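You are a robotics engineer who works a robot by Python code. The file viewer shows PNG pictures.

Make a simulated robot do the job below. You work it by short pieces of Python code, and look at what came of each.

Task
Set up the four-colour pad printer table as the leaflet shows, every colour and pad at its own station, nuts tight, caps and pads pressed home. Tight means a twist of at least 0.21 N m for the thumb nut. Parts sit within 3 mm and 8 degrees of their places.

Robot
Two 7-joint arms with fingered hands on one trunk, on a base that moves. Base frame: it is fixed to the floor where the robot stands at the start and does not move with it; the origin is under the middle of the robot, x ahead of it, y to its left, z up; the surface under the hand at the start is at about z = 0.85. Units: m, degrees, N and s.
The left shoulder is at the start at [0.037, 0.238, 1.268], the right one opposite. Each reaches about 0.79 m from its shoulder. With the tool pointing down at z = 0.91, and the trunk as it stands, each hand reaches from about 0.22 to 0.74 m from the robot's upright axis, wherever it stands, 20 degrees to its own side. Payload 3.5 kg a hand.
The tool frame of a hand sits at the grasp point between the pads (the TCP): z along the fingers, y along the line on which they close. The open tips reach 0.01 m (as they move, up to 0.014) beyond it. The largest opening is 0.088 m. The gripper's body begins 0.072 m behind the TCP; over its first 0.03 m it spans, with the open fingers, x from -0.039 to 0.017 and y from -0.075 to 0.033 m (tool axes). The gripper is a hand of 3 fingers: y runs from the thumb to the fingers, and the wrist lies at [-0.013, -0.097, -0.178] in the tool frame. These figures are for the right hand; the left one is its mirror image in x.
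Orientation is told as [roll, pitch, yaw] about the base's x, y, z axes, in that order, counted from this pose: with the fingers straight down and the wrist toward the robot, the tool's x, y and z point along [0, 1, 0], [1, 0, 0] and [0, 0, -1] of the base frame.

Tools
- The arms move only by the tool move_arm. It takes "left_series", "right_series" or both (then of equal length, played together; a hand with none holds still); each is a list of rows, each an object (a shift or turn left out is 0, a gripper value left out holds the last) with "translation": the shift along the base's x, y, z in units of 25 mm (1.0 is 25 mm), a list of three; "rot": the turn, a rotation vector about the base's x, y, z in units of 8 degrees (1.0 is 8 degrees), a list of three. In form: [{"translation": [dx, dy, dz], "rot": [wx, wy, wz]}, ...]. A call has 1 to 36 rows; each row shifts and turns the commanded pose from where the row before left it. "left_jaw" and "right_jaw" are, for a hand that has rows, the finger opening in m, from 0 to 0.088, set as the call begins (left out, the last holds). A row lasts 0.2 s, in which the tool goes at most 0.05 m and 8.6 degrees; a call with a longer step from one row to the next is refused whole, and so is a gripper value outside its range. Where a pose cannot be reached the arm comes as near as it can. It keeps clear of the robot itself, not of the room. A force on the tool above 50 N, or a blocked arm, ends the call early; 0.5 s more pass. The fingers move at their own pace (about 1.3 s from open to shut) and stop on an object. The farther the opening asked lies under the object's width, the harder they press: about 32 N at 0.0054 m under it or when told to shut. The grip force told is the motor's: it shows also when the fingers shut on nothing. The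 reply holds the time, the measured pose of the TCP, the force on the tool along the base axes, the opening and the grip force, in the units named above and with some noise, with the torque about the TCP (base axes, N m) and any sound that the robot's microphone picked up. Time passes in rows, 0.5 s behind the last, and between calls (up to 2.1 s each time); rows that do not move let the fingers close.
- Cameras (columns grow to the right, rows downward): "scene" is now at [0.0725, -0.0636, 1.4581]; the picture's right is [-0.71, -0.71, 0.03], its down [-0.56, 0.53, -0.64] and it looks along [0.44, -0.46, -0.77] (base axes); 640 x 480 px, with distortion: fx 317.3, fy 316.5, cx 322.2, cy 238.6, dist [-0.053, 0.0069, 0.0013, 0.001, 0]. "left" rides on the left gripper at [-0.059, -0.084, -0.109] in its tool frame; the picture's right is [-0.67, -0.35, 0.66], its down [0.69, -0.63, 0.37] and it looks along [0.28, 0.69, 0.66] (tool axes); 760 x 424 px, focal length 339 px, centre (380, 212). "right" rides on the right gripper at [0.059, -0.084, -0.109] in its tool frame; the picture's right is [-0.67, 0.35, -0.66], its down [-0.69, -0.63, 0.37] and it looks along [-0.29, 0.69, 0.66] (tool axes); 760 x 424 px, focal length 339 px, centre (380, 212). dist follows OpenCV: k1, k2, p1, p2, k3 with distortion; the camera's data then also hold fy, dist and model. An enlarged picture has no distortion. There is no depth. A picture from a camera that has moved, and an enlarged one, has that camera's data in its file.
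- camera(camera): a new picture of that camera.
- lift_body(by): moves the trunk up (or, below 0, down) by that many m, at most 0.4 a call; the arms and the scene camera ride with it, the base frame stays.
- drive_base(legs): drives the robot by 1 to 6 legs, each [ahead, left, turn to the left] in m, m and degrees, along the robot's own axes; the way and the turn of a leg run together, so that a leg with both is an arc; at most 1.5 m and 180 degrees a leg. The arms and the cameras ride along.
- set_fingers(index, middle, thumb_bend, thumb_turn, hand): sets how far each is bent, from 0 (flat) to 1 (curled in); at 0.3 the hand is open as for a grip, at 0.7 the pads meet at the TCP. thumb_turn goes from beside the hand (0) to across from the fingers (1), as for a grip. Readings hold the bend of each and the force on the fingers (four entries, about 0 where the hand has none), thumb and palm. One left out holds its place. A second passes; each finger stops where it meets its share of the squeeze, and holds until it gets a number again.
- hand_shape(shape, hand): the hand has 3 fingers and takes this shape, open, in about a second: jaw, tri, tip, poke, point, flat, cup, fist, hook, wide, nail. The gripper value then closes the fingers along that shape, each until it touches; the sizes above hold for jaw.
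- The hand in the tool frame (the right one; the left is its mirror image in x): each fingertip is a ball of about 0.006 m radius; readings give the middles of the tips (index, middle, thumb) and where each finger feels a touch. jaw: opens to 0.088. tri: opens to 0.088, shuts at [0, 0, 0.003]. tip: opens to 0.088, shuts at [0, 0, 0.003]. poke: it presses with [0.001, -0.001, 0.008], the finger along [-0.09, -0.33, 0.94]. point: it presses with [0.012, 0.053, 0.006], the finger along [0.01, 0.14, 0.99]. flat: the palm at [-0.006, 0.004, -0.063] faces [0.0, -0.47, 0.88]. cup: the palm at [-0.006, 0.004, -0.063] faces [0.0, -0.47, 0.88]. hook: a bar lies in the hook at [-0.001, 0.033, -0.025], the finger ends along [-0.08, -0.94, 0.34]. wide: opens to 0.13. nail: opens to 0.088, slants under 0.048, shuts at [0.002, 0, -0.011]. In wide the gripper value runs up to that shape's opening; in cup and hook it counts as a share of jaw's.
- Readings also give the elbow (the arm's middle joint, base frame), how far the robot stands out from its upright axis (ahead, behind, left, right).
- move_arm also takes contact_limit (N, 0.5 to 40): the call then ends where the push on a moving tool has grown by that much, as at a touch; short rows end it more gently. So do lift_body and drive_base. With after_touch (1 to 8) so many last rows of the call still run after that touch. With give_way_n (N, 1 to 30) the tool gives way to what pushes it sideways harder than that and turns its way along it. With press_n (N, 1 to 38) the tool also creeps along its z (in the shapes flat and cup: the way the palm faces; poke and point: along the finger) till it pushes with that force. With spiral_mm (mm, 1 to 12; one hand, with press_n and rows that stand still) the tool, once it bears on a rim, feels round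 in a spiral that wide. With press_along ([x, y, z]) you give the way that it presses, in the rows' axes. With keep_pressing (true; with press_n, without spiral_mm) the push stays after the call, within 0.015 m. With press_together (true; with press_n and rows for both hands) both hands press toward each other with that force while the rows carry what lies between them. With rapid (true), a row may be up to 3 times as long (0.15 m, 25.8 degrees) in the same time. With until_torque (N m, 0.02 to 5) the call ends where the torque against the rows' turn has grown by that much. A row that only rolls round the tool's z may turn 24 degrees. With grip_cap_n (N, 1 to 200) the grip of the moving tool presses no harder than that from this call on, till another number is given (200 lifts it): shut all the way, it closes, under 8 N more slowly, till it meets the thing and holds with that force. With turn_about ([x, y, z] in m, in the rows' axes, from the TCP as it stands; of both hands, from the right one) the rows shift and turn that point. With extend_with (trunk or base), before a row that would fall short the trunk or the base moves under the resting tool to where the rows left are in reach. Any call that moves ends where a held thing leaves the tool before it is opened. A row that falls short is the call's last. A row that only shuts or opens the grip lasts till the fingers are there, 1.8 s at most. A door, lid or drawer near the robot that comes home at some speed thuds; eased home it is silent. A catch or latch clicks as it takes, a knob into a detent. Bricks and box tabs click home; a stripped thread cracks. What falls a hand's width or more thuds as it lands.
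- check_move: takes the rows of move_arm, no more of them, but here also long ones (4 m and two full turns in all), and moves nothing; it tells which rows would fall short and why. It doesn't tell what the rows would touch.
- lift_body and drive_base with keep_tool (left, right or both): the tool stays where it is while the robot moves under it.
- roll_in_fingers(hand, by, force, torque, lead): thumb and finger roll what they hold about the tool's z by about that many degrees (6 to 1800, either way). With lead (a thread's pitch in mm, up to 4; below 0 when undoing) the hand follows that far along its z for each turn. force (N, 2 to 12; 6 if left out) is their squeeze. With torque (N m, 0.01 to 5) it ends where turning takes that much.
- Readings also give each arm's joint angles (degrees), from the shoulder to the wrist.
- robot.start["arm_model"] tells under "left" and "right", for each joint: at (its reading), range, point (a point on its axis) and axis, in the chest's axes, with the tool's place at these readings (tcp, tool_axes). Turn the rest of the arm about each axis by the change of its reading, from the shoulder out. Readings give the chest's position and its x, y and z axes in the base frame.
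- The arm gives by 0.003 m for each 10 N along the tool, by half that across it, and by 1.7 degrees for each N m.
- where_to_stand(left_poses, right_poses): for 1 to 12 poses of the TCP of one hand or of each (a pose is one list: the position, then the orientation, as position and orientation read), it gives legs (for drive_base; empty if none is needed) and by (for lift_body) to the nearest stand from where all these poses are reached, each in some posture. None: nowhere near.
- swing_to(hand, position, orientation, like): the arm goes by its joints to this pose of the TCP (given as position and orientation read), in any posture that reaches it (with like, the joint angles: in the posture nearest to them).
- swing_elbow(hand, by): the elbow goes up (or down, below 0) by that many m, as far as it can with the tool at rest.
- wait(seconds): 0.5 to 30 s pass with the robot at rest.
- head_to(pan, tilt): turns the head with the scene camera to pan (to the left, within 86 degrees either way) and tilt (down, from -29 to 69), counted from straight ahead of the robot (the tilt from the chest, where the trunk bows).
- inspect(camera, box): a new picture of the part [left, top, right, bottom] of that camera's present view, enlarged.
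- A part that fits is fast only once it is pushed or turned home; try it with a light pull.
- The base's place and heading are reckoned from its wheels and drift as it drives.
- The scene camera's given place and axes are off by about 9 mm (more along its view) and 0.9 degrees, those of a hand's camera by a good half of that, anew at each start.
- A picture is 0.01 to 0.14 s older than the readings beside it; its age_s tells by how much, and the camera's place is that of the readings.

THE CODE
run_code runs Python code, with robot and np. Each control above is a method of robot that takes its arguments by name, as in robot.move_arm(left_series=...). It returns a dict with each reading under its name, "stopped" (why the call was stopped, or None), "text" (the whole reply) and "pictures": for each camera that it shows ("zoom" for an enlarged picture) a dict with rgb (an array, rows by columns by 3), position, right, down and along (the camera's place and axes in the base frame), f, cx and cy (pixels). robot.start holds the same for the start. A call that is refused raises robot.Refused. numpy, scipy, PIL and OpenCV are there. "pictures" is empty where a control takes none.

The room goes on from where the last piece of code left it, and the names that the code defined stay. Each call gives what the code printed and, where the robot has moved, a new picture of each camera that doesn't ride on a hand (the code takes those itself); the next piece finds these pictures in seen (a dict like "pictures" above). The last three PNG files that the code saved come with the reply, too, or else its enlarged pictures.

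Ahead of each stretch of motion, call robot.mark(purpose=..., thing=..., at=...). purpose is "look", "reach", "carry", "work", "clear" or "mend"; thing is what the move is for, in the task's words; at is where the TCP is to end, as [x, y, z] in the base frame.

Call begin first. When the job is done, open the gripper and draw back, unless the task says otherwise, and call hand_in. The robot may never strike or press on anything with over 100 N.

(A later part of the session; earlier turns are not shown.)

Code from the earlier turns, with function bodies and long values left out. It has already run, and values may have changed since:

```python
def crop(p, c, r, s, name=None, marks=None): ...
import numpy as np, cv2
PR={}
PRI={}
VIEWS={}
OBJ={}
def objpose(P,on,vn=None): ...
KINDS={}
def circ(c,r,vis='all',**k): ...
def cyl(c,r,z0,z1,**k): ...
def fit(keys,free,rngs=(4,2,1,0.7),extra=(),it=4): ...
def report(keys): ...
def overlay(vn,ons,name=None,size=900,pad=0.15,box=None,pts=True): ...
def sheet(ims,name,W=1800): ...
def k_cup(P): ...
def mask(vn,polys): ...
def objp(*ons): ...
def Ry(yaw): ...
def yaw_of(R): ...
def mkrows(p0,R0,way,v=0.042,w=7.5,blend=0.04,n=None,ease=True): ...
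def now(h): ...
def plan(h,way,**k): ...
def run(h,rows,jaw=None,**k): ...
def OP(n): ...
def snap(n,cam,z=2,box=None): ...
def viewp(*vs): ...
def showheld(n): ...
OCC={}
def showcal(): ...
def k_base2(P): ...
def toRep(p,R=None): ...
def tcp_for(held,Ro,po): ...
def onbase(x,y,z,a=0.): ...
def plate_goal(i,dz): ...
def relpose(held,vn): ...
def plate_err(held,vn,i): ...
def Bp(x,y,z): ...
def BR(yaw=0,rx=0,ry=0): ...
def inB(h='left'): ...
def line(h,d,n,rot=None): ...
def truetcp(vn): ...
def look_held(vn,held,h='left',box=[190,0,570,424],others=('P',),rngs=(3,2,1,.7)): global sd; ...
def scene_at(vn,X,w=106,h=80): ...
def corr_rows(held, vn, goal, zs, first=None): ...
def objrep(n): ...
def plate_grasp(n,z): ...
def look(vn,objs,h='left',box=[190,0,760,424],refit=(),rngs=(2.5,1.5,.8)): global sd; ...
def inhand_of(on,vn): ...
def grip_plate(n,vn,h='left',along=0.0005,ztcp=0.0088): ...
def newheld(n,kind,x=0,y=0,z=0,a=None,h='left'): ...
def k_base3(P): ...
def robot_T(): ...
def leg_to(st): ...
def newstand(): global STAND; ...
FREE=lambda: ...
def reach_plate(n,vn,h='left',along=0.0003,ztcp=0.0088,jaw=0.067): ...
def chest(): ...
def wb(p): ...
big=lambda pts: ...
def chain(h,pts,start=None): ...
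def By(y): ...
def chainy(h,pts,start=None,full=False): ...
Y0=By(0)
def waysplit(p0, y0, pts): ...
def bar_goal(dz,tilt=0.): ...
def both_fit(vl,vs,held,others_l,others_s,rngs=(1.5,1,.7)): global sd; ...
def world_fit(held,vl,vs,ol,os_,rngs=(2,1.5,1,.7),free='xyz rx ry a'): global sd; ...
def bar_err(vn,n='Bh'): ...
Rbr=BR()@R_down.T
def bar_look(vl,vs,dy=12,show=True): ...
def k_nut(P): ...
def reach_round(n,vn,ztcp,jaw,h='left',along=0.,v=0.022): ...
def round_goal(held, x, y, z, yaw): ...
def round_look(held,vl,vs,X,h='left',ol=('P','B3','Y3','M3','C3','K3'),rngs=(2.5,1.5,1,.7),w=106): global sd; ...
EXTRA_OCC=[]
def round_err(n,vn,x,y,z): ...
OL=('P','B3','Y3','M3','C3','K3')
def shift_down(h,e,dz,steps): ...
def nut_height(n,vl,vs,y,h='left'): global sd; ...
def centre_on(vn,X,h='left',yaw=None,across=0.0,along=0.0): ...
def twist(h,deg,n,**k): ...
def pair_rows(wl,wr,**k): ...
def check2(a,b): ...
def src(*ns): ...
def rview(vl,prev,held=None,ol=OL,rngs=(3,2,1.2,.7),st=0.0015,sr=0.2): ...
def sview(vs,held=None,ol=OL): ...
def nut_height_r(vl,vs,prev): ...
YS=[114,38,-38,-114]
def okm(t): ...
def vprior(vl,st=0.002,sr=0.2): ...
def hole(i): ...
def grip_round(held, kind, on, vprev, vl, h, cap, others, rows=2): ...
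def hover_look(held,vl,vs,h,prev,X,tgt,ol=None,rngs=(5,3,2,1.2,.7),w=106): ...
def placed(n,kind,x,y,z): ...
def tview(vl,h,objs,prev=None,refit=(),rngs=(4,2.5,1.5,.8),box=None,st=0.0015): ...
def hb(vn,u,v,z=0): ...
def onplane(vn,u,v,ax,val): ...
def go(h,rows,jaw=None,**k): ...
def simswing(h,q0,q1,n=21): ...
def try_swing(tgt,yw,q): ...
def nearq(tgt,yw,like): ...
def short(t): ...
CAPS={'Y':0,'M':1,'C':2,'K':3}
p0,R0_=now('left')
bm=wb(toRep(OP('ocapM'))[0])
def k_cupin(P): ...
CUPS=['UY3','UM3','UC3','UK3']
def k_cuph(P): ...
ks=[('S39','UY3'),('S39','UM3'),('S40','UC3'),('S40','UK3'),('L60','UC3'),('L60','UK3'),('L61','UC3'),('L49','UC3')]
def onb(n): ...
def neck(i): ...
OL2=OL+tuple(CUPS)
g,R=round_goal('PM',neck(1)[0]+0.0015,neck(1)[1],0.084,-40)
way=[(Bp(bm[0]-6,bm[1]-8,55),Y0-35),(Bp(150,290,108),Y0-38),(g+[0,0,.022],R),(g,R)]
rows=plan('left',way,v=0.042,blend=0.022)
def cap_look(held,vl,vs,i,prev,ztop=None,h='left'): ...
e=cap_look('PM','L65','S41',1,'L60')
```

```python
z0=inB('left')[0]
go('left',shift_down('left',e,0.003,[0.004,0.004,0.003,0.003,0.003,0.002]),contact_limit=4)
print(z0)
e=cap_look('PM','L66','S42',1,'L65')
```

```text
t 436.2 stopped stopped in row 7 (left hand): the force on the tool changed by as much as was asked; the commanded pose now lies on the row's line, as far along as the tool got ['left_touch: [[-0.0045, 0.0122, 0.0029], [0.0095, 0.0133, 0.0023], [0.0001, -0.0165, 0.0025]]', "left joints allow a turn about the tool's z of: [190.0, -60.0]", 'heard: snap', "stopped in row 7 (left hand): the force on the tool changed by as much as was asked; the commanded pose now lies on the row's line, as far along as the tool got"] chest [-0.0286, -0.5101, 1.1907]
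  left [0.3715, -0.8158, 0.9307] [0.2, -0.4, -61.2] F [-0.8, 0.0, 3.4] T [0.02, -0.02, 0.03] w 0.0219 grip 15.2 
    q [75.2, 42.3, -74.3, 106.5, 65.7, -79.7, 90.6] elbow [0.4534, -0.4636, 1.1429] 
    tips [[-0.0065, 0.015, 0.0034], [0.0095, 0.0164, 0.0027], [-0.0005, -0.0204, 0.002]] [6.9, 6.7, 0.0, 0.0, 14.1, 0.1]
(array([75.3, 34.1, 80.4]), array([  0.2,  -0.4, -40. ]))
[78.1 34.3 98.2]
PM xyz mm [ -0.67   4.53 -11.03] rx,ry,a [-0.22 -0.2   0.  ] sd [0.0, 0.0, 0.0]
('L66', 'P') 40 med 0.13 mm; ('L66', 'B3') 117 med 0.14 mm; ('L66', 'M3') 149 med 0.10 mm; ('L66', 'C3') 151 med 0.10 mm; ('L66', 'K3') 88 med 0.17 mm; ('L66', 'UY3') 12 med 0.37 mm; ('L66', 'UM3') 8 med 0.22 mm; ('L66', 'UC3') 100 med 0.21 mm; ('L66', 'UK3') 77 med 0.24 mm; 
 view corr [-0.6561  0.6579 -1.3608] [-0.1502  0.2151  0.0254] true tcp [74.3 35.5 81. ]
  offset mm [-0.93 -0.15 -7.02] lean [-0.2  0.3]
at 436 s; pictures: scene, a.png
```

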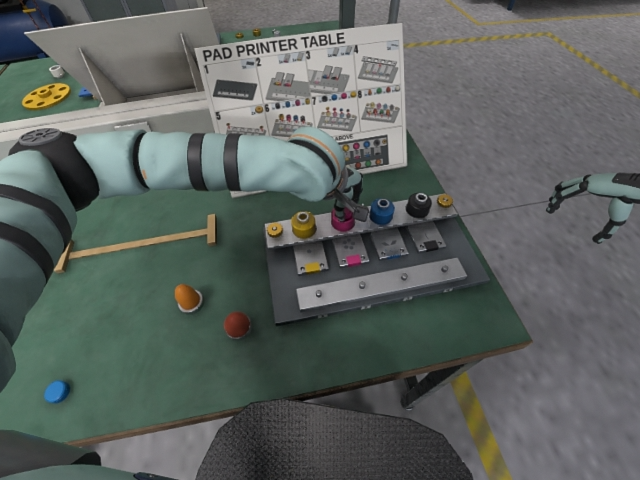

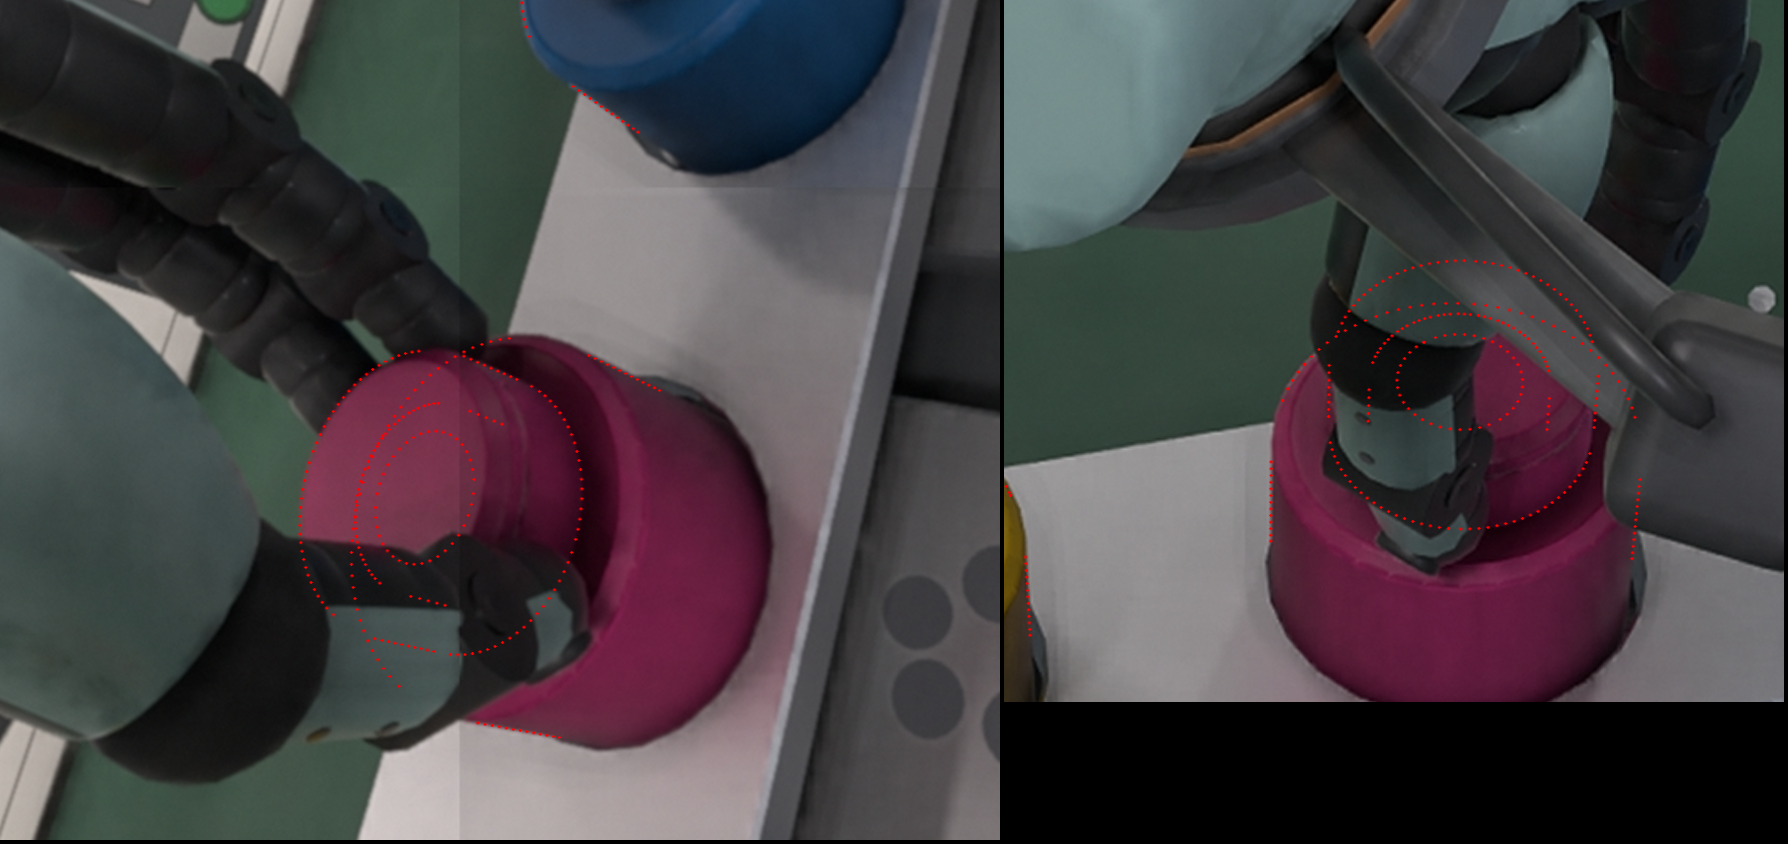

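```python
robot.mark(purpose='work',thing='press the magenta cap home',at=[float(x) for x in now('left')[0]-[0,0,.001]])
r=run('left',[{},{},{},{},{}],press_n=12);print(inB('left'))
e=cap_look('PM','L67','S43',1,'L66')
```

```text
t 437.4 stopped None ['left_mean force: [-2.29, -0.2, 8.25]', 'left_touch: [[-0.0039, 0.0115, 0.0029], [0.0091, 0.0143, 0.0026], [0.0001, -0.016, 0.0019]]', 'right_mean force: [-0.02, 0.12, -0.01]', "left joints allow a turn about the tool's z of: [160.0, -60.0]"] chest [-0.0298, -0.5092, 1.1923]
  left [0.3729, -0.8155, 0.9287] [0.2, -0.7, -61.2] F [-1.4, 0.4, 12.7] T [0.05, 0.0, 0.05] w 0.0222 grip 18.1 
    q [74.9, 42.2, -74.3, 106.1, 65.2, -79.2, 90.3] elbow [0.4543, -0.4605, 1.1398] 
    tips [[-0.0063, 0.0139, 0.0028], [0.0095, 0.0164, 0.0027], [-0.0005, -0.0204, 0.002]] [9.5, 7.6, 0.0, 0.1, 19.1, 0.1]
(array([75.3, 36.4, 79.5]), array([  0.2,  -0.4, -40. ]))
PM xyz mm [  0.28   5.09 -10.71] rx,ry,a [-0.24 -0.22  0.  ] sd [0.0, 0.0, 0.0]
('L67', 'P') 40 med 0.06 mm; ('L67', 'B3') 118 med 0.17 mm; ('L67', 'M3') 150 med 0.13 mm; ('L67', 'C3') 153 med 0.10 mm; ('L67', 'K3') 83 med 0.15 mm; ('L67', 'UY3') 11 med 0.37 mm; ('L67', 'UM3') 8 med 0.25 mm; ('L67', 'UC3') 106 med 0.20 mm; ('L67', 'UK3') 74 med 0.21 mm; 
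 view corr [ 0.2354 -1.1004 -0.5577] [-0.0825  0.2599  0.0093] true tcp [74.3 35.5 79.6]
  offset mm [ 0.14 -0.33 -8.05] lean [-0.2  0.3]
at 437 s; pictures: scene, a.png
```

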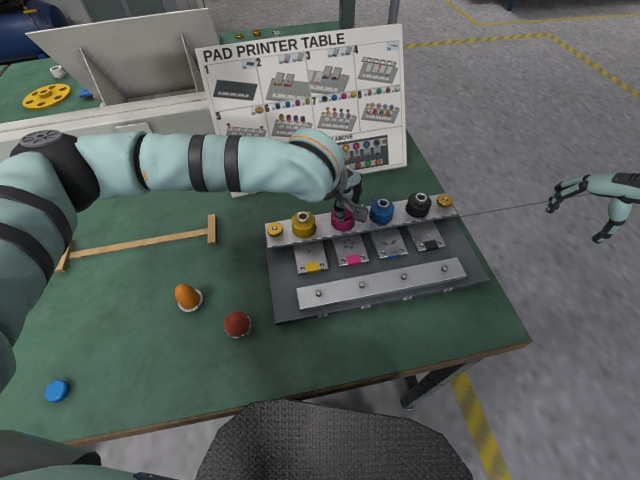

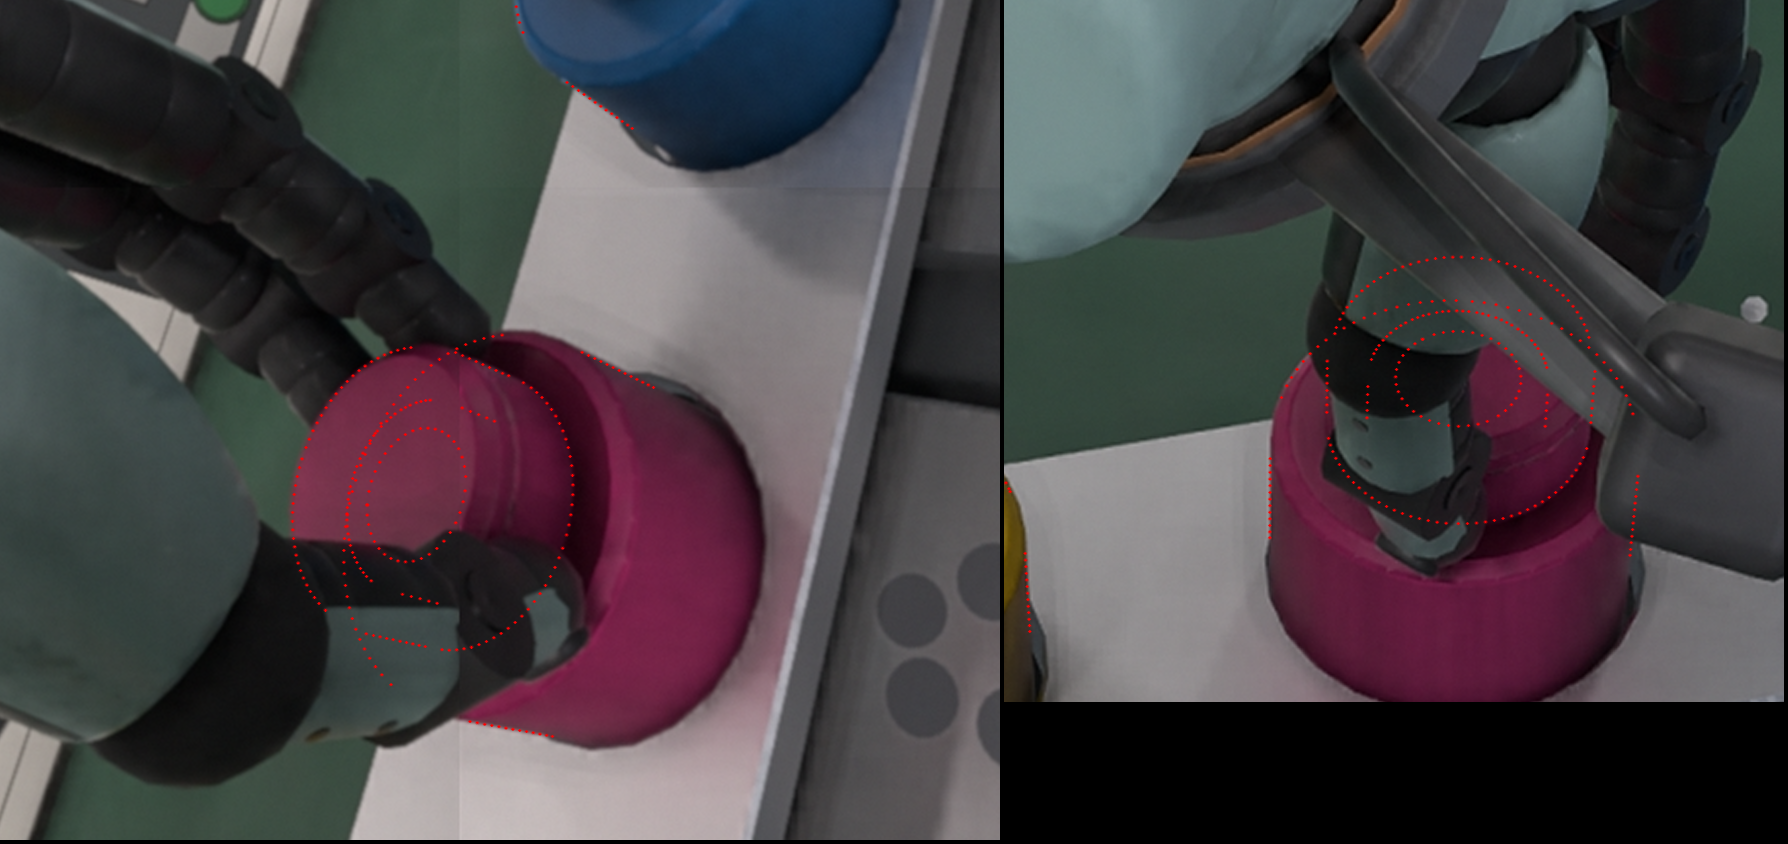

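```python
def placed_cap(n,i,z=0.0697):
    q=neck(i);placed(n,'cap',q[0],q[1],z)
    if n not in EXTRA_OCC: EXTRA_OCC.append(n)
def leave(thing,jaw,h='left',up=0.003):
    p0,R0_=now(h);robot.mark(purpose='clear',thing=thing,at=[float(x) for x in p0+[0,0,.04]])
    run(h,(line(h,[0,0,up],1) if up else [])+[{}],jaw=jaw)
def to_cap(c,yw,vl,others,zlift=122):
    i=CAPS[c];b_=wb(toRep(OP('ocap'+c))[0]);p=wb(now('left')[0]);y0=yaw_of(now('left')[1])
    mid=(Bp(max(b_[0]*.5+40,110) if b_[0]>0 else 40,330,zlift),Y0+(yw-40)/2)
    way=[(Bp(p[0],p[1],zlift),y0),mid,(Bp(b_[0],b_[1],58),Y0+yw)]
    t=chainy('left',way+[(Bp(b_[0],b_[1],11),Y0+yw),(Bp(b_[0],b_[1],60),Y0+yw),mid,(Bp(77,YS[i],120),Y0-40),(Bp(77,YS[i],76),Y0-40)]);print(t)
    assert t.startswith('every')
    robot.mark(purpose='reach',thing=CN[c]+' cap',at=[float(x) for x in Bp(b_[0],b_[1],11)])
    go('left',plan('left',way,v=0.046,blend=0.025),jaw=0.052)
    tview(vl,'left',['ocap'+c]+list(others),None,['ocap'+c],rngs=(5,3,2,1,.7))
    overlay(vl,['ocap'+c]+list(others),'a.png',900,box=(0,0,1140,848))
CN={'Y':'yellow','M':'magenta','C':'blue','K':'black'}
placed_cap('PM3',1)
leave('magenta cap',0.05)
to_cap('K',-20,'L68',['opadG','opadW'])
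scene_at('S44',Bp(77,76,60),80,60);sview('S44',None,OL2);overlay('S44',['PM3','UM3'],'b.png',900)
```

```text
t 438.8 stopped None ["left joints allow a turn about the tool's z of: [190.0, -60.0]"] chest [-0.0279, -0.5108, 1.1906]
  left [0.3734, -0.8163, 0.927] [0.0, -0.4, -61.2] F [0.0, 0.1, 1.0] T [-0.03, -0.01, -0.04] w 0.0494 grip 0.1 
    q [74.8, 42.3, -74.4, 106.3, 65.1, -79.3, 90.3] elbow [0.4536, -0.4617, 1.1411] 
    tips [[-0.005, 0.0305, 0.0029], [0.0101, 0.0311, 0.0028], [0.0002, -0.0323, 0.0024]] [0.0, 0.1, 0.0, 0.1, 0.0, 0.0]
every row is in reach
t 443.4 stopped None ["left joints allow a turn about the tool's z of: [20.0, -20.0]"] chest [-0.023, -0.5106, 1.1756]
  left [0.7452, -0.282, 0.9085] [0.1, 0.1, -41.4] F [-0.1, 0.5, 0.1] T [0.01, 0.01, -0.01] w 0.0504 grip 0.1 
    q [34.5, 95.4, -60.0, 59.2, 155.9, -42.9, -39.4] elbow [0.4137, -0.185, 1.1945] 
    tips [[-0.005, 0.0305, 0.0029], [0.0101, 0.0311, 0.0028], [0.0002, -0.0323, 0.0024]] [0.0, 0.2, 0.0, 0.0, 0.0, 0.0]
(array([231.7, 667.2,  58.4]), array([  0.2,   0.1, -20.1]))
('L68', 'ocapK') 66 med 0.05 mm; ('L68', 'opadG') 43 med 0.09 mm; 
 view corr [ 1.0769 -0.0719  0.6578] [-0.0016  0.1038  0.1099]
ocapK in hand frame (across, along, up) mm [  0.7  -2.4 -57.2] angles [-0.3  0.  41.4]
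at 443 s; pictures: scene, a.png, b.png
```

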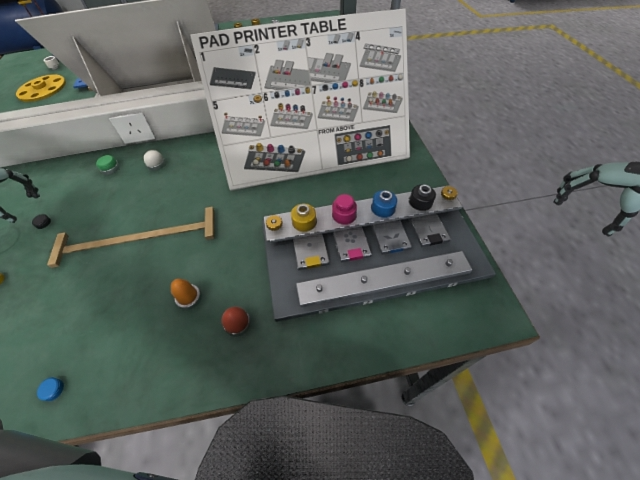

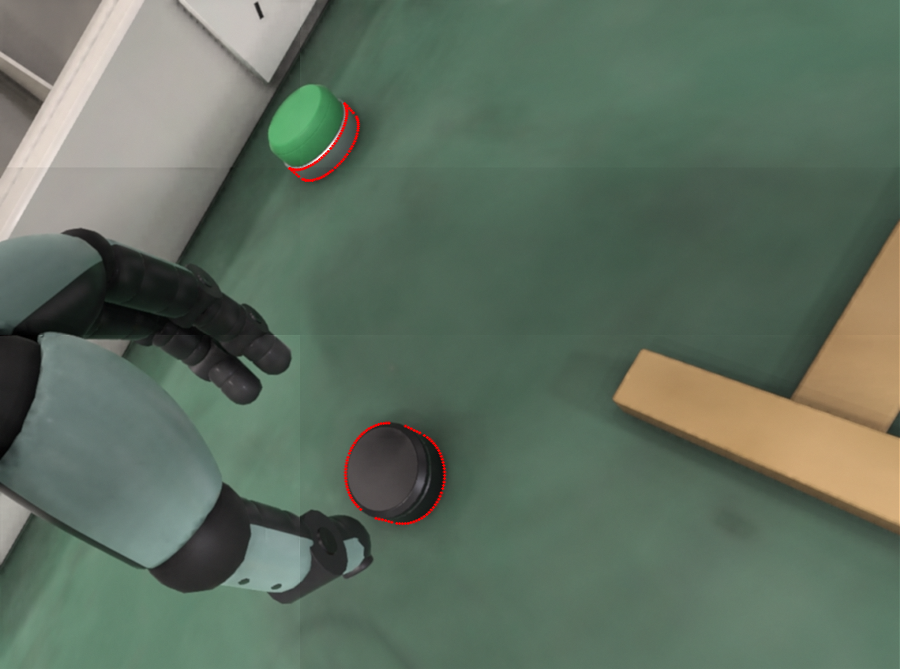

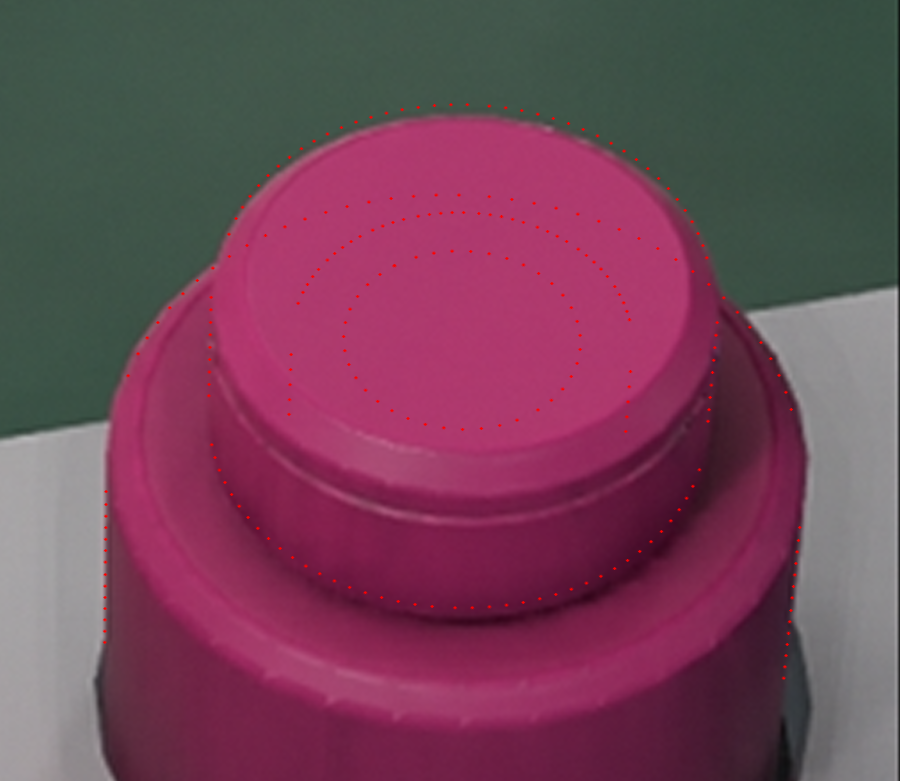

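```python
PR['PM3.z']=0.0688
def down_round(n,vn,ztcp,jaw,h='left',along=0.002,v=0.02):
    pt,Rt=truetcp(vn);p=toRep(OP(n))[0];R=Ry(yaw_of(Rt));g=np.r_[(p-R@[along,0,0])[:2],PR['zt']+ztcp]
    hi=min(0.02,(pt[2]-g[2])*0.5)
    go(h,mkrows(pt,Rt,[(g+[0,0,hi],R),(g,R)],v=v,blend=0.01),jaw=jaw)
def cap_carry(c,held,yw_end=-40):
    i=CAPS[c];p=wb(now('left')[0]);y0=yaw_of(now('left')[1])-Y0
    g,R=round_goal(held,neck(i)[0]+0.0012,neck(i)[1],0.083,yw_end)
    robot.mark(purpose='carry',thing='%s cap to the %s cup'%(CN[c],CN[c]),at=[float(x) for x in g-[0,0,.014]])
    d=np.array([77,300])-p[:2];d=d/np.linalg.norm(d)*10
    for mx in((max(p[0]*.5+40,110) if p[0]>0 else 50),140,170,90):
        way=[(Bp(p[0]+d[0],p[1]+d[1],58),Y0+y0),(Bp(mx,335,112),Y0+(y0+yw_end)/2),(g+[0,0,.022],R),(g,R)]
        rows=plan('left',way,v=0.044,blend=0.02)
        t=robot.check_move(left_series=rows+line('left',[0,0,-.015],2))['text'].split('\n')[0]
        if t.startswith('every'): break
        print(mx,t)
    go('left',rows)
down_round('ocapK','L68',0.0112,0.048,along=0.0015)
tview('L69','left',['ocapK','opadG'],'L68',['ocapK'],rngs=(3,2,1,.7))
overlay('L69',['ocapK','opadG'],'a.png',900,box=(0,0,1140,848))
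```

```text
t 444.5 stopped None ["left joints allow a turn about the tool's z of: [20.0, -20.0]"] chest [-0.0253, -0.5096, 1.1834]
  left [0.7429, -0.2866, 0.8612] [-0.4, -0.3, -41.6] F [-0.2, 1.1, 0.1] T [0.02, 0.01, -0.01] w 0.0482 grip 0.1 
    q [26.6, 87.0, -49.9, 54.5, 150.3, -41.3, -41.3] elbow [0.4131, -0.1865, 1.1597] 
    tips [[-0.0048, 0.0299, 0.0037], [0.0101, 0.0311, 0.0028], [-0.0003, -0.0308, 0.0014]] [0.1, 0.0, 0.1, 0.0, 0.0, 0.1]
(array([231.4, 661.5,  11.5]), array([ -0.3,  -0.2, -20.3]))
('L69', 'ocapK') 43 med 0.03 mm; ('L69', 'opadG') 51 med 0.10 mm; 
 view corr [ 1.2607  0.4102 -0.2033] [0.0207 0.0713 0.0531]
ocapK in hand frame (across, along, up) mm [ -0.2   3.4 -10.5] angles [ 0.3 -0.1 41.5]
at 445 s; pictures: scene, a.png
```

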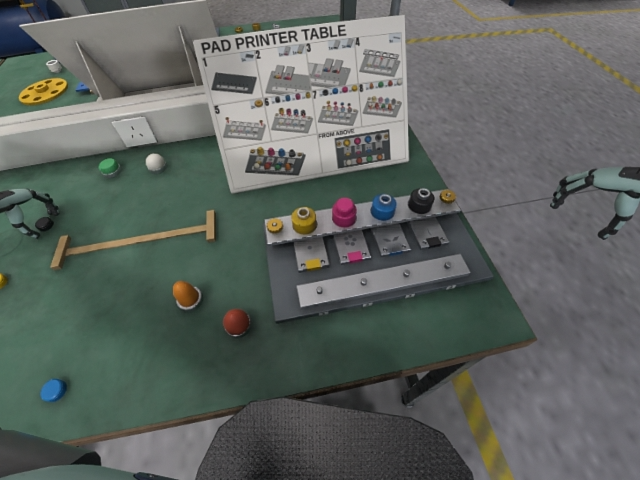

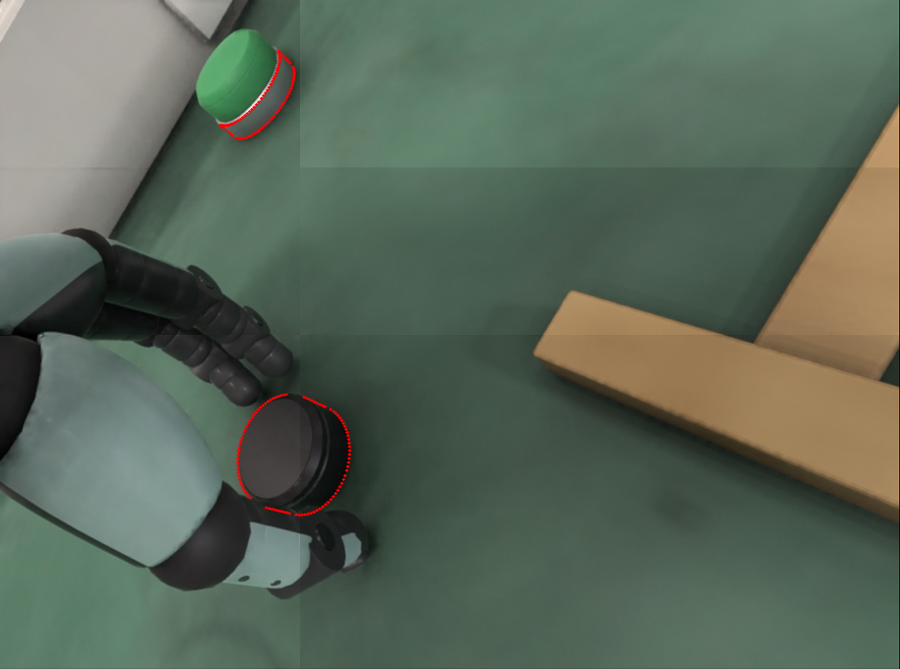

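```python
grip_round('PK','cap','ocapK','L69','L70','left',18,('opadG',))
cap_carry('K','PK')
e=cap_look('PK','L71','S45',3,'L54')
```

```text
t 446.2 stopped None ['left_mean force: [0.08, -0.24, -0.05]', 'left_touch: [[-0.0038, 0.014, 0.0031], [0.0095, 0.0152, 0.0026], [0.001, -0.0155, 0.0023]]', 'right_mean force: [-0.05, -0.01, -0.09]', "left joints allow a turn about the tool's z of: [20.0, -20.0]"] chest [-0.0254, -0.5095, 1.1834]
  left [0.7428, -0.2866, 0.8616] [-0.2, -0.2, -41.5] F [-0.1, -0.3, -0.2] T [-0.01, -0.01, -0.01] w 0.0242 grip 16.5 
    q [26.6, 87.1, -50.0, 54.5, 150.3, -41.2, -41.3] elbow [0.4155, -0.1879, 1.1582] 
    tips [[-0.0052, 0.0157, 0.0028], [0.0102, 0.0191, 0.0025], [0.0, -0.0203, 0.0029]] [8.0, 5.0, 0.0, 0.0, 13.1, 0.1]
('L70', 'ocapK') 20 med 0.02 mm; 
PK [  1.1   4.8 -11. ]
t 451.7 stopped None ['left_touch: [[-0.0028, 0.0115, 0.0028], [0.0088, 0.016, 0.0031], [0.0016, -0.015, 0.0017]]', "left joints allow a turn about the tool's z of: [80.0, -60.0]"] chest [-0.0273, -0.5121, 1.1843]
  left [0.3132, -0.9567, 0.9427] [0.0, 0.0, -60.7] F [-0.3, -0.2, 0.0] T [0.02, 0.01, 0.0] w 0.0228 grip 18.0 
    q [80.7, 13.1, -65.0, 73.2, 66.2, -84.9, 82.2] elbow [0.3672, -0.5888, 1.1171] 
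    tips [[-0.0052, 0.0148, 0.0032], [0.0088, 0.0189, 0.0037], [0.0008, -0.0187, 0.0025]] [9.8, 8.1, 0.1, 0.0, 16.3, 0.0]
(array([  71.7, -117.7,   92.7]), array([  0. ,  -0. , -39.6]))
PK xyz mm [  0.79   6.27 -10.92] rx,ry,a [0.08 0.24 0.  ] sd [0.0, 0.0, 0.0]
('L71', 'P') 49 med 0.06 mm; ('L71', 'B3') 97 med 0.15 mm; ('L71', 'C3') 3 med 0.78 mm; ('L71', 'K3') 135 med 0.10 mm; ('L71', 'UC3') 14 med 0.13 mm; ('L71', 'UK3') 18 med 0.09 mm; 
 view corr [ 0.4695  0.7411 -1.5125] [-0.0409  0.008   0.119 ] true tcp [  70.3 -116.7   93.2]
  offset mm [-1.5   1.13  5.25] lean [ 0.1 -0.3]
at 452 s; pictures: scene, a.png
```

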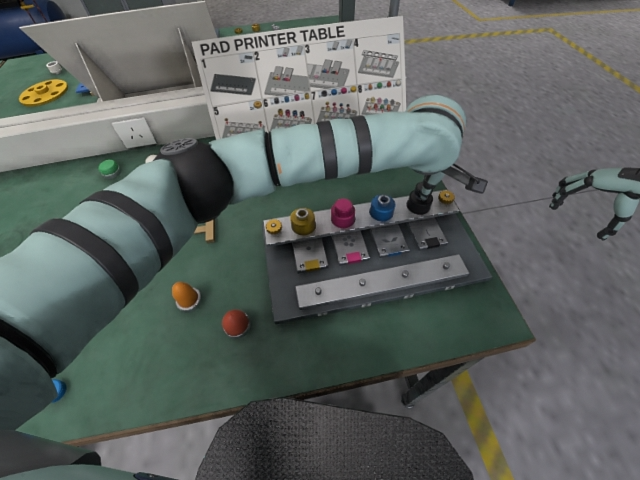

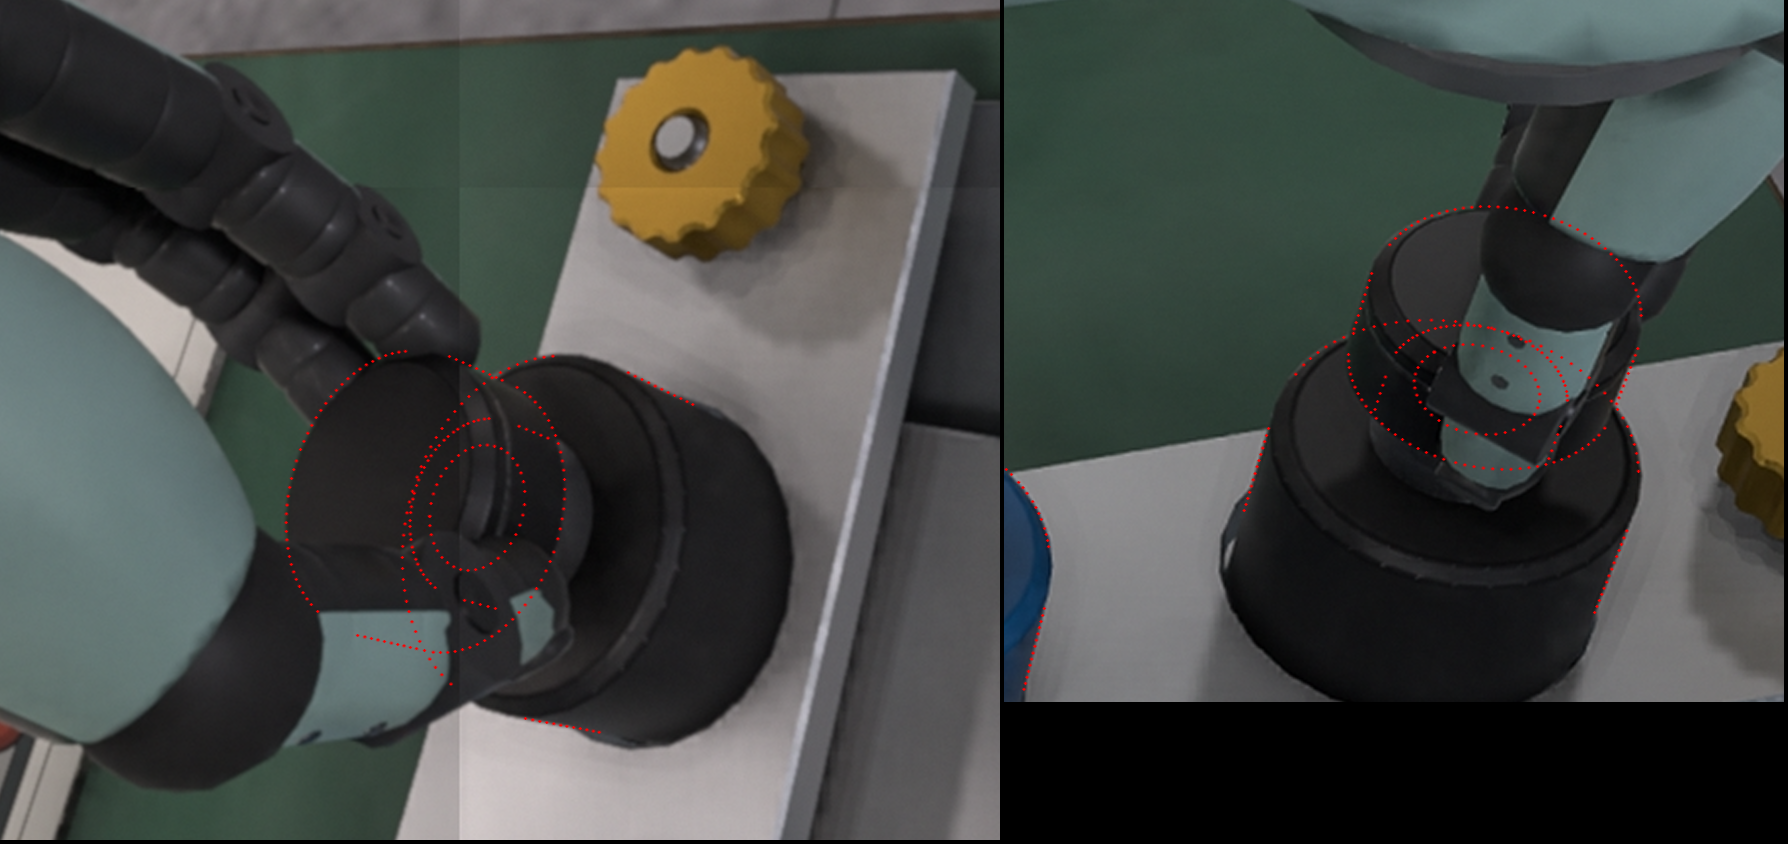

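```python
def cap_on(c,e,held,vl,vs,prev):
    i=CAPS[c];d=e[2]+0.0082+0.002-0.002;n=max(3,int(round(d/0.003)))
    r=go('left',shift_down('left',e,0.002,[d/n]*n),contact_limit=5)
    robot.mark(purpose='work',thing='press the %s cap home'%CN[c],at=[float(x) for x in now('left')[0]-[0,0,.001]])
    f=r['left_contact_force'];heard='snap' in r['text']
    e2=cap_look(held,vl,vs,i,prev)
    print('snap heard:',heard)
    return e2,heard
e2,heard=cap_on('K',e,'PK','L72','S46','L71')
if e2[2]<-0.004 and np.hypot(*e2[:2])<0.002:
    r=run('left',[{},{},{},{}],press_n=12);print(inB('left'))
    e=cap_look('PK','L73','S47',3,'L72')
```

```text
t 453.0 stopped stopped in row 4 (left hand): the force on the tool changed by as much as was asked; the commanded pose now lies on the row's line, as far along as the tool got ['left_touch: [[-0.0044, 0.0122, 0.0032], [0.0086, 0.0149, 0.0032], [0.0014, -0.0151, 0.0024]]', "left joints allow a turn about the tool's z of: [80.0, -60.0]", "stopped in row 4 (left hand): the force on the tool changed by as much as was asked; the commanded pose now lies on the row's line, as far along as the tool got"] chest [-0.0275, -0.5119, 1.1843]
  left [0.3156, -0.9566, 0.9396] [0.0, -0.1, -60.7] F [-1.1, -0.6, 1.6] T [-0.01, 0.0, -0.02] w 0.022 grip 18.3 
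    q [80.4, 13.0, -65.0, 72.6, 65.7, -84.2, 81.6] elbow [0.3654, -0.5884, 1.1142] 
    tips [[-0.0059, 0.0136, 0.0031], [0.0096, 0.0176, 0.0033], [0.0008, -0.0187, 0.0025]] [8.6, 7.0, 0.0, 0.1, 15.7, 0.0]
(array([  74.2, -117. ,   89.9]), array([  0.1,  -0. , -39.5]))
PK xyz mm [  1.     5.84 -10.91] rx,ry,a [0.12 0.21 0.  ] sd [0.0, 0.0, 0.0]
('L72', 'P') 46 med 0.12 mm; ('L72', 'B3') 96 med 0.12 mm; ('L72', 'K3') 130 med 0.14 mm; ('L72', 'UC3') 13 med 0.20 mm; ('L72', 'UK3') 17 med 0.08 mm; 
 view corr [ 1.0619  0.3991 -1.3241] [-0.0884  0.0214  0.1095] true tcp [  72.5 -116.4   89.9]
  offset mm [0.61 0.97 2.02] lean [-0.  -0.5]
snap heard: False
at 453 s; pictures: scene, a.png
```

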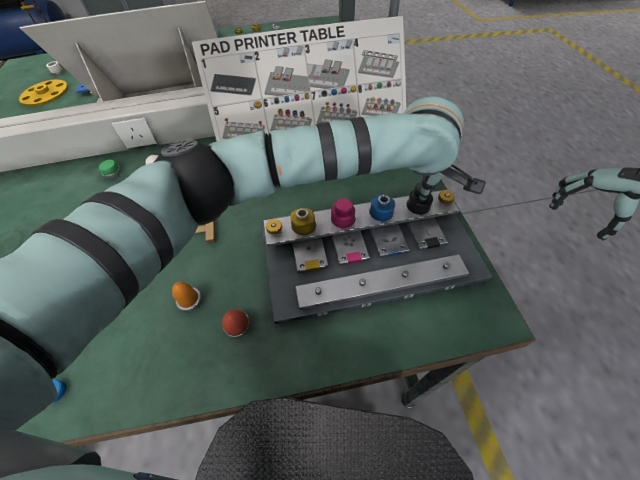

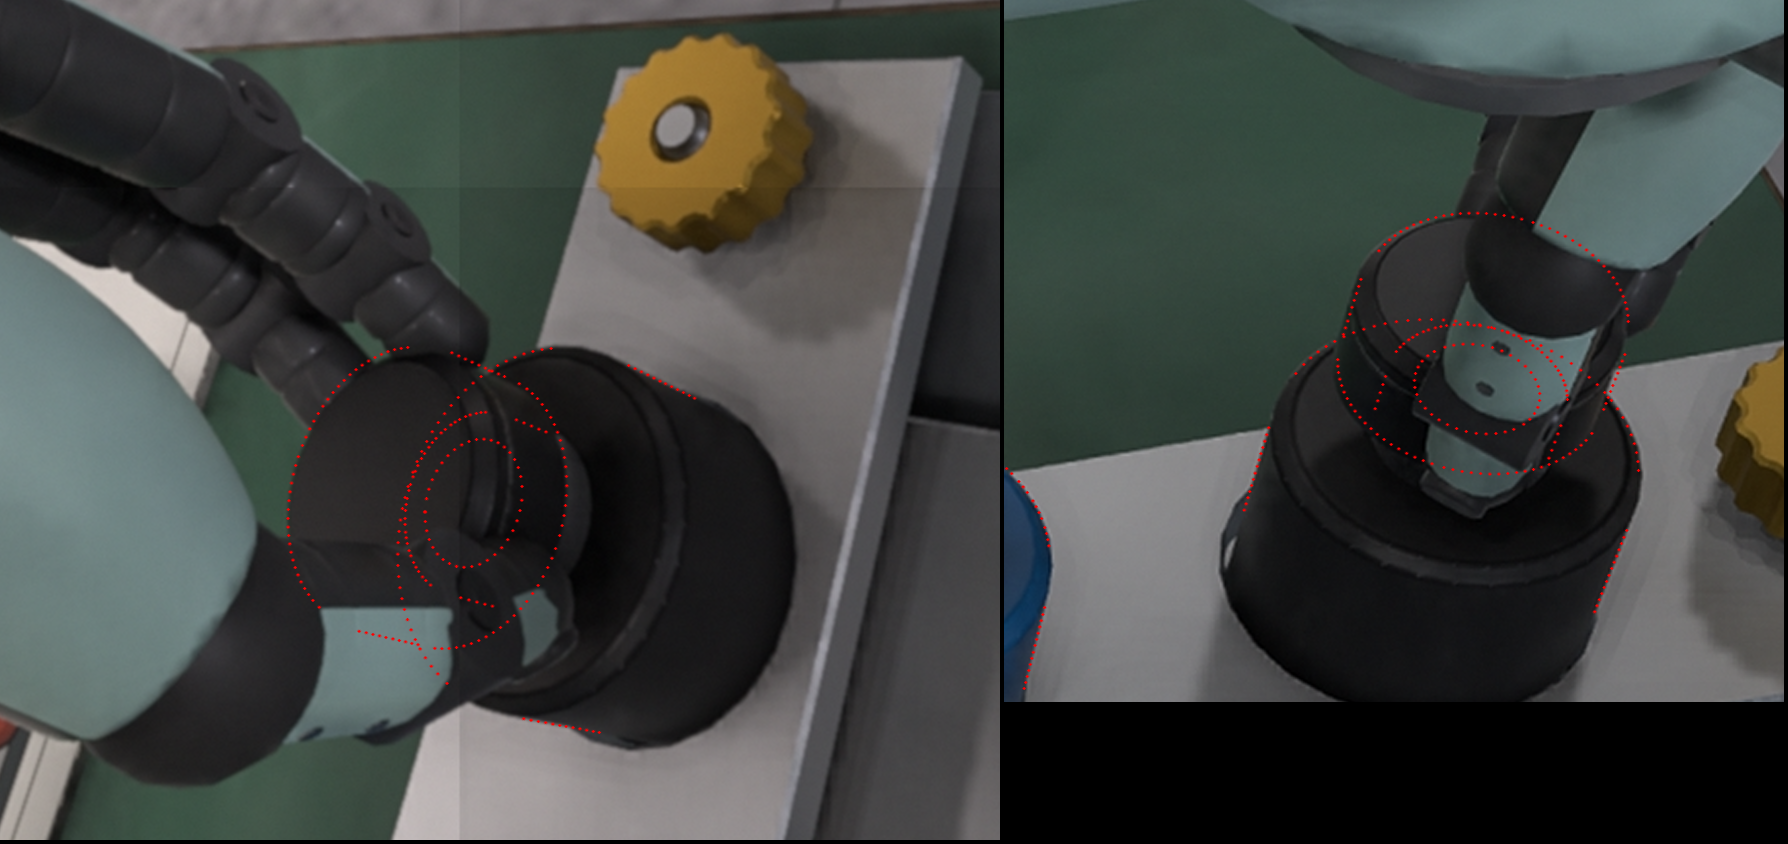

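```python
mask('S46',[[(345,60),(520,60),(520,200),(440,235),(415,290),(400,328),(345,328),(325,268),(350,215)]])
n=world_fit('PK','L72','S46',OL2,OL2,rngs=(1.5,1,.7));e3=round_err(n,'L72',*neck(3))
# the cup itself, from the same two views
for v in('L72','S46','L71','S45'): OCC[(v,'UK3')]=[]
ks=[('L72','UK3'),('S46','UK3'),('S40','UK3'),('L60','UK3'),('L65','UK3'),('L66','UK3'),('L67','UK3')]
print(np.round(onb('UK3')*1e3,2));fit(ks,objp('UK3'),rngs=(1.2,.7));report(ks);print(np.round(onb('UK3')*1e3,2))
e3=round_err(n,'L72',*neck(3))
sheet([overlay('L72',[n,'UK3'],None,900,box=(250,450,600,750)),overlay('S46',[n,'UK3'],None,900,box=(200,130,480,400))],'a.png',W=1810)
```

```text
('L72', 'PKw') 14 med 0.05 mm; ('S46', 'PKw') 26 med 0.04 mm; 
 view corr [ 1.0906  0.4361 -1.288 ] [-0.0799  0.0209  0.1162] sd mm [np.float64(1.46), np.float64(1.87), np.float64(2.06)]
  offset mm [-0.13  1.97  2.48] lean [ 0.1 -0.4]
[  76.39 -113.44   26.8 ]
('L72', 'UK3') 18 med 0.09 mm; ('S46', 'UK3') 26 med 0.03 mm; ('S40', 'UK3') 116 med 0.14 mm; ('L60', 'UK3') 87 med 0.28 mm; ('L65', 'UK3') 91 med 0.28 mm; ('L66', 'UK3') 78 med 0.23 mm; ('L67', 'UK3') 74 med 0.18 mm; 
[  76.39 -113.48   26.79]
  offset mm [-0.13  2.01  2.48] lean [ 0.1 -0.4]
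at 453 s; pictures: a.png
```

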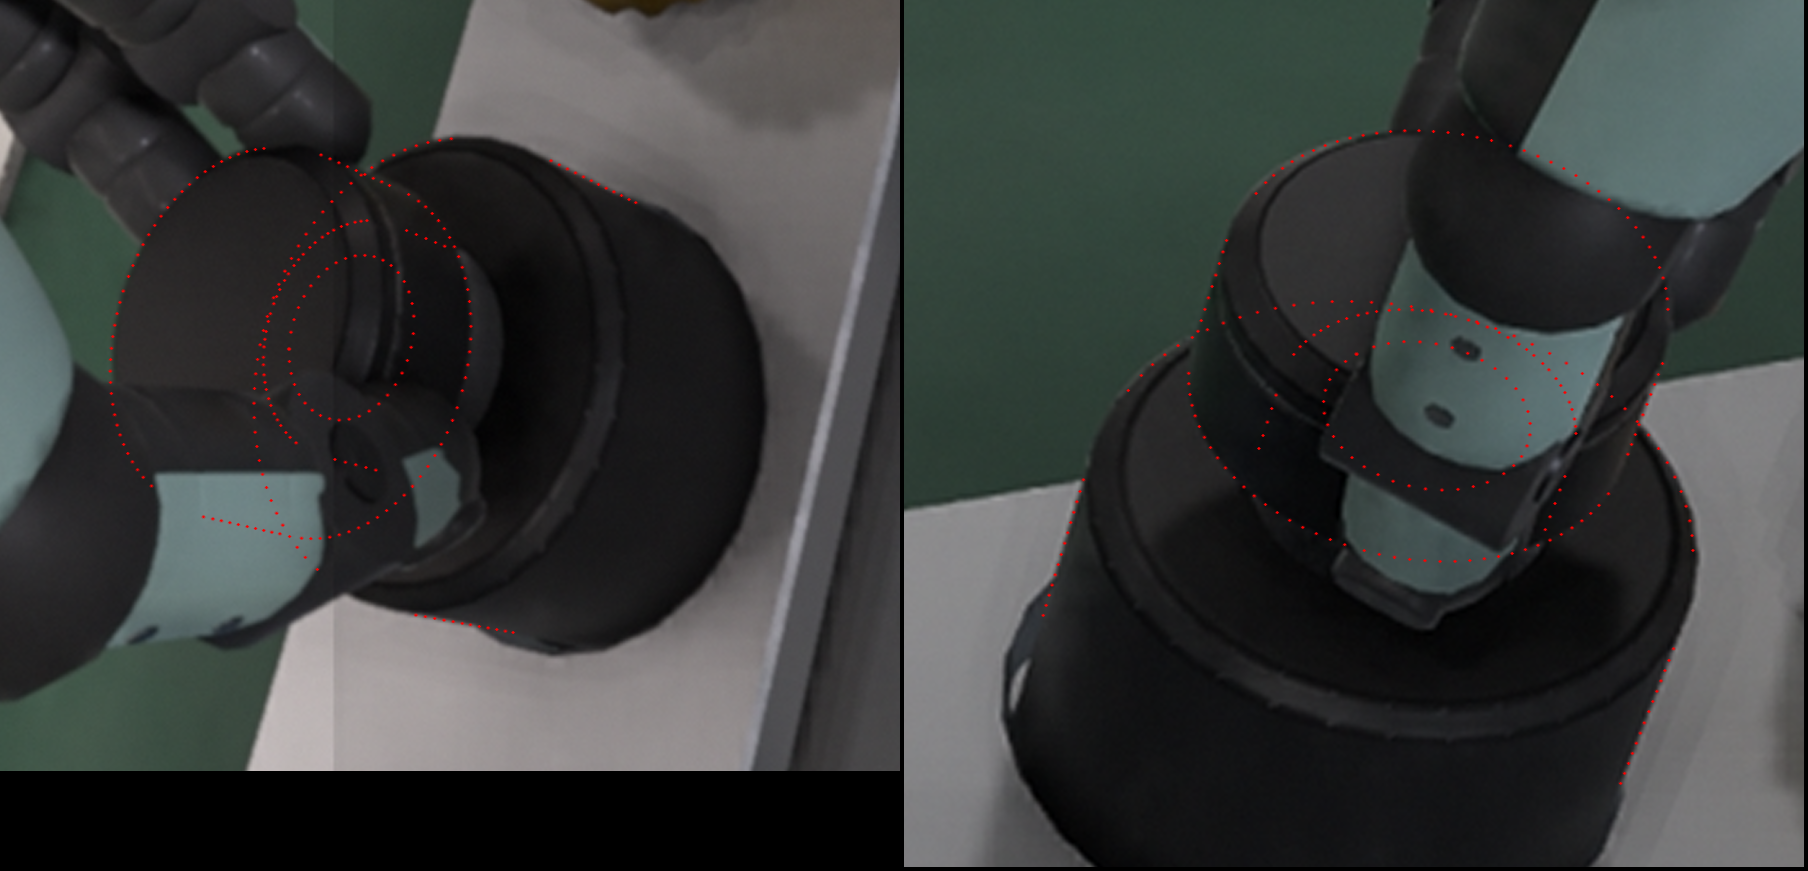

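```python
sh=Rbr@np.array([-0.0017,-0.001,0])
r=run('left',line('left',sh,2)+[{},{},{},{}],press_n=4);print(inB('left'))
e=cap_look('PK','L73','S47',3,'L72')
```

```text
t 454.4 stopped None ['left_mean force: [1.26, 0.31, 3.33]', 'left_touch: [[-0.0037, 0.0119, 0.0023], [0.0096, 0.015, 0.0031], [0.0009, -0.0149, 0.0021]]', 'right_mean force: [-0.08, -0.07, -0.29]', "left joints allow a turn about the tool's z of: [80.0, -60.0]"] chest [-0.0275, -0.5117, 1.1843]
  left [0.3147, -0.9567, 0.9408] [0.1, -0.1, -60.8] F [1.5, 0.8, 3.4] T [-0.04, -0.06, 0.04] w 0.0219 grip 18.1 
    q [80.4, 12.7, -65.1, 72.6, 65.5, -84.3, 81.9] elbow [0.3677, -0.5904, 1.1153] 
    tips [[-0.0059, 0.0136, 0.0031], [0.0096, 0.0176, 0.0033], [0.0001, -0.0193, 0.0019]] [8.3, 7.3, 0.0, 0.1, 15.7, 0.0]
(array([  72.5, -117.4,   89.4]), array([  0.2,  -0.1, -39.6]))
PK xyz mm [  1.6    5.36 -10.8 ] rx,ry,a [0.25 0.18 0.  ] sd [0.0, 0.0, 0.0]
('L73', 'P') 48 med 0.07 mm; ('L73', 'B3') 95 med 0.13 mm; ('L73', 'C3') 3 med 0.46 mm; ('L73', 'K3') 135 med 0.10 mm; ('L73', 'UC3') 13 med 0.28 mm; ('L73', 'UK3') 14 med 0.06 mm; 
 view corr [ 0.6494 -0.2499 -1.3455] [-0.1505  0.026   0.084 ] true tcp [  71.  -117.2   89.9]
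  offset mm [-0.74 -0.53  2.11] lean [-0.2 -0.6]
at 454 s; pictures: scene, a.png
```

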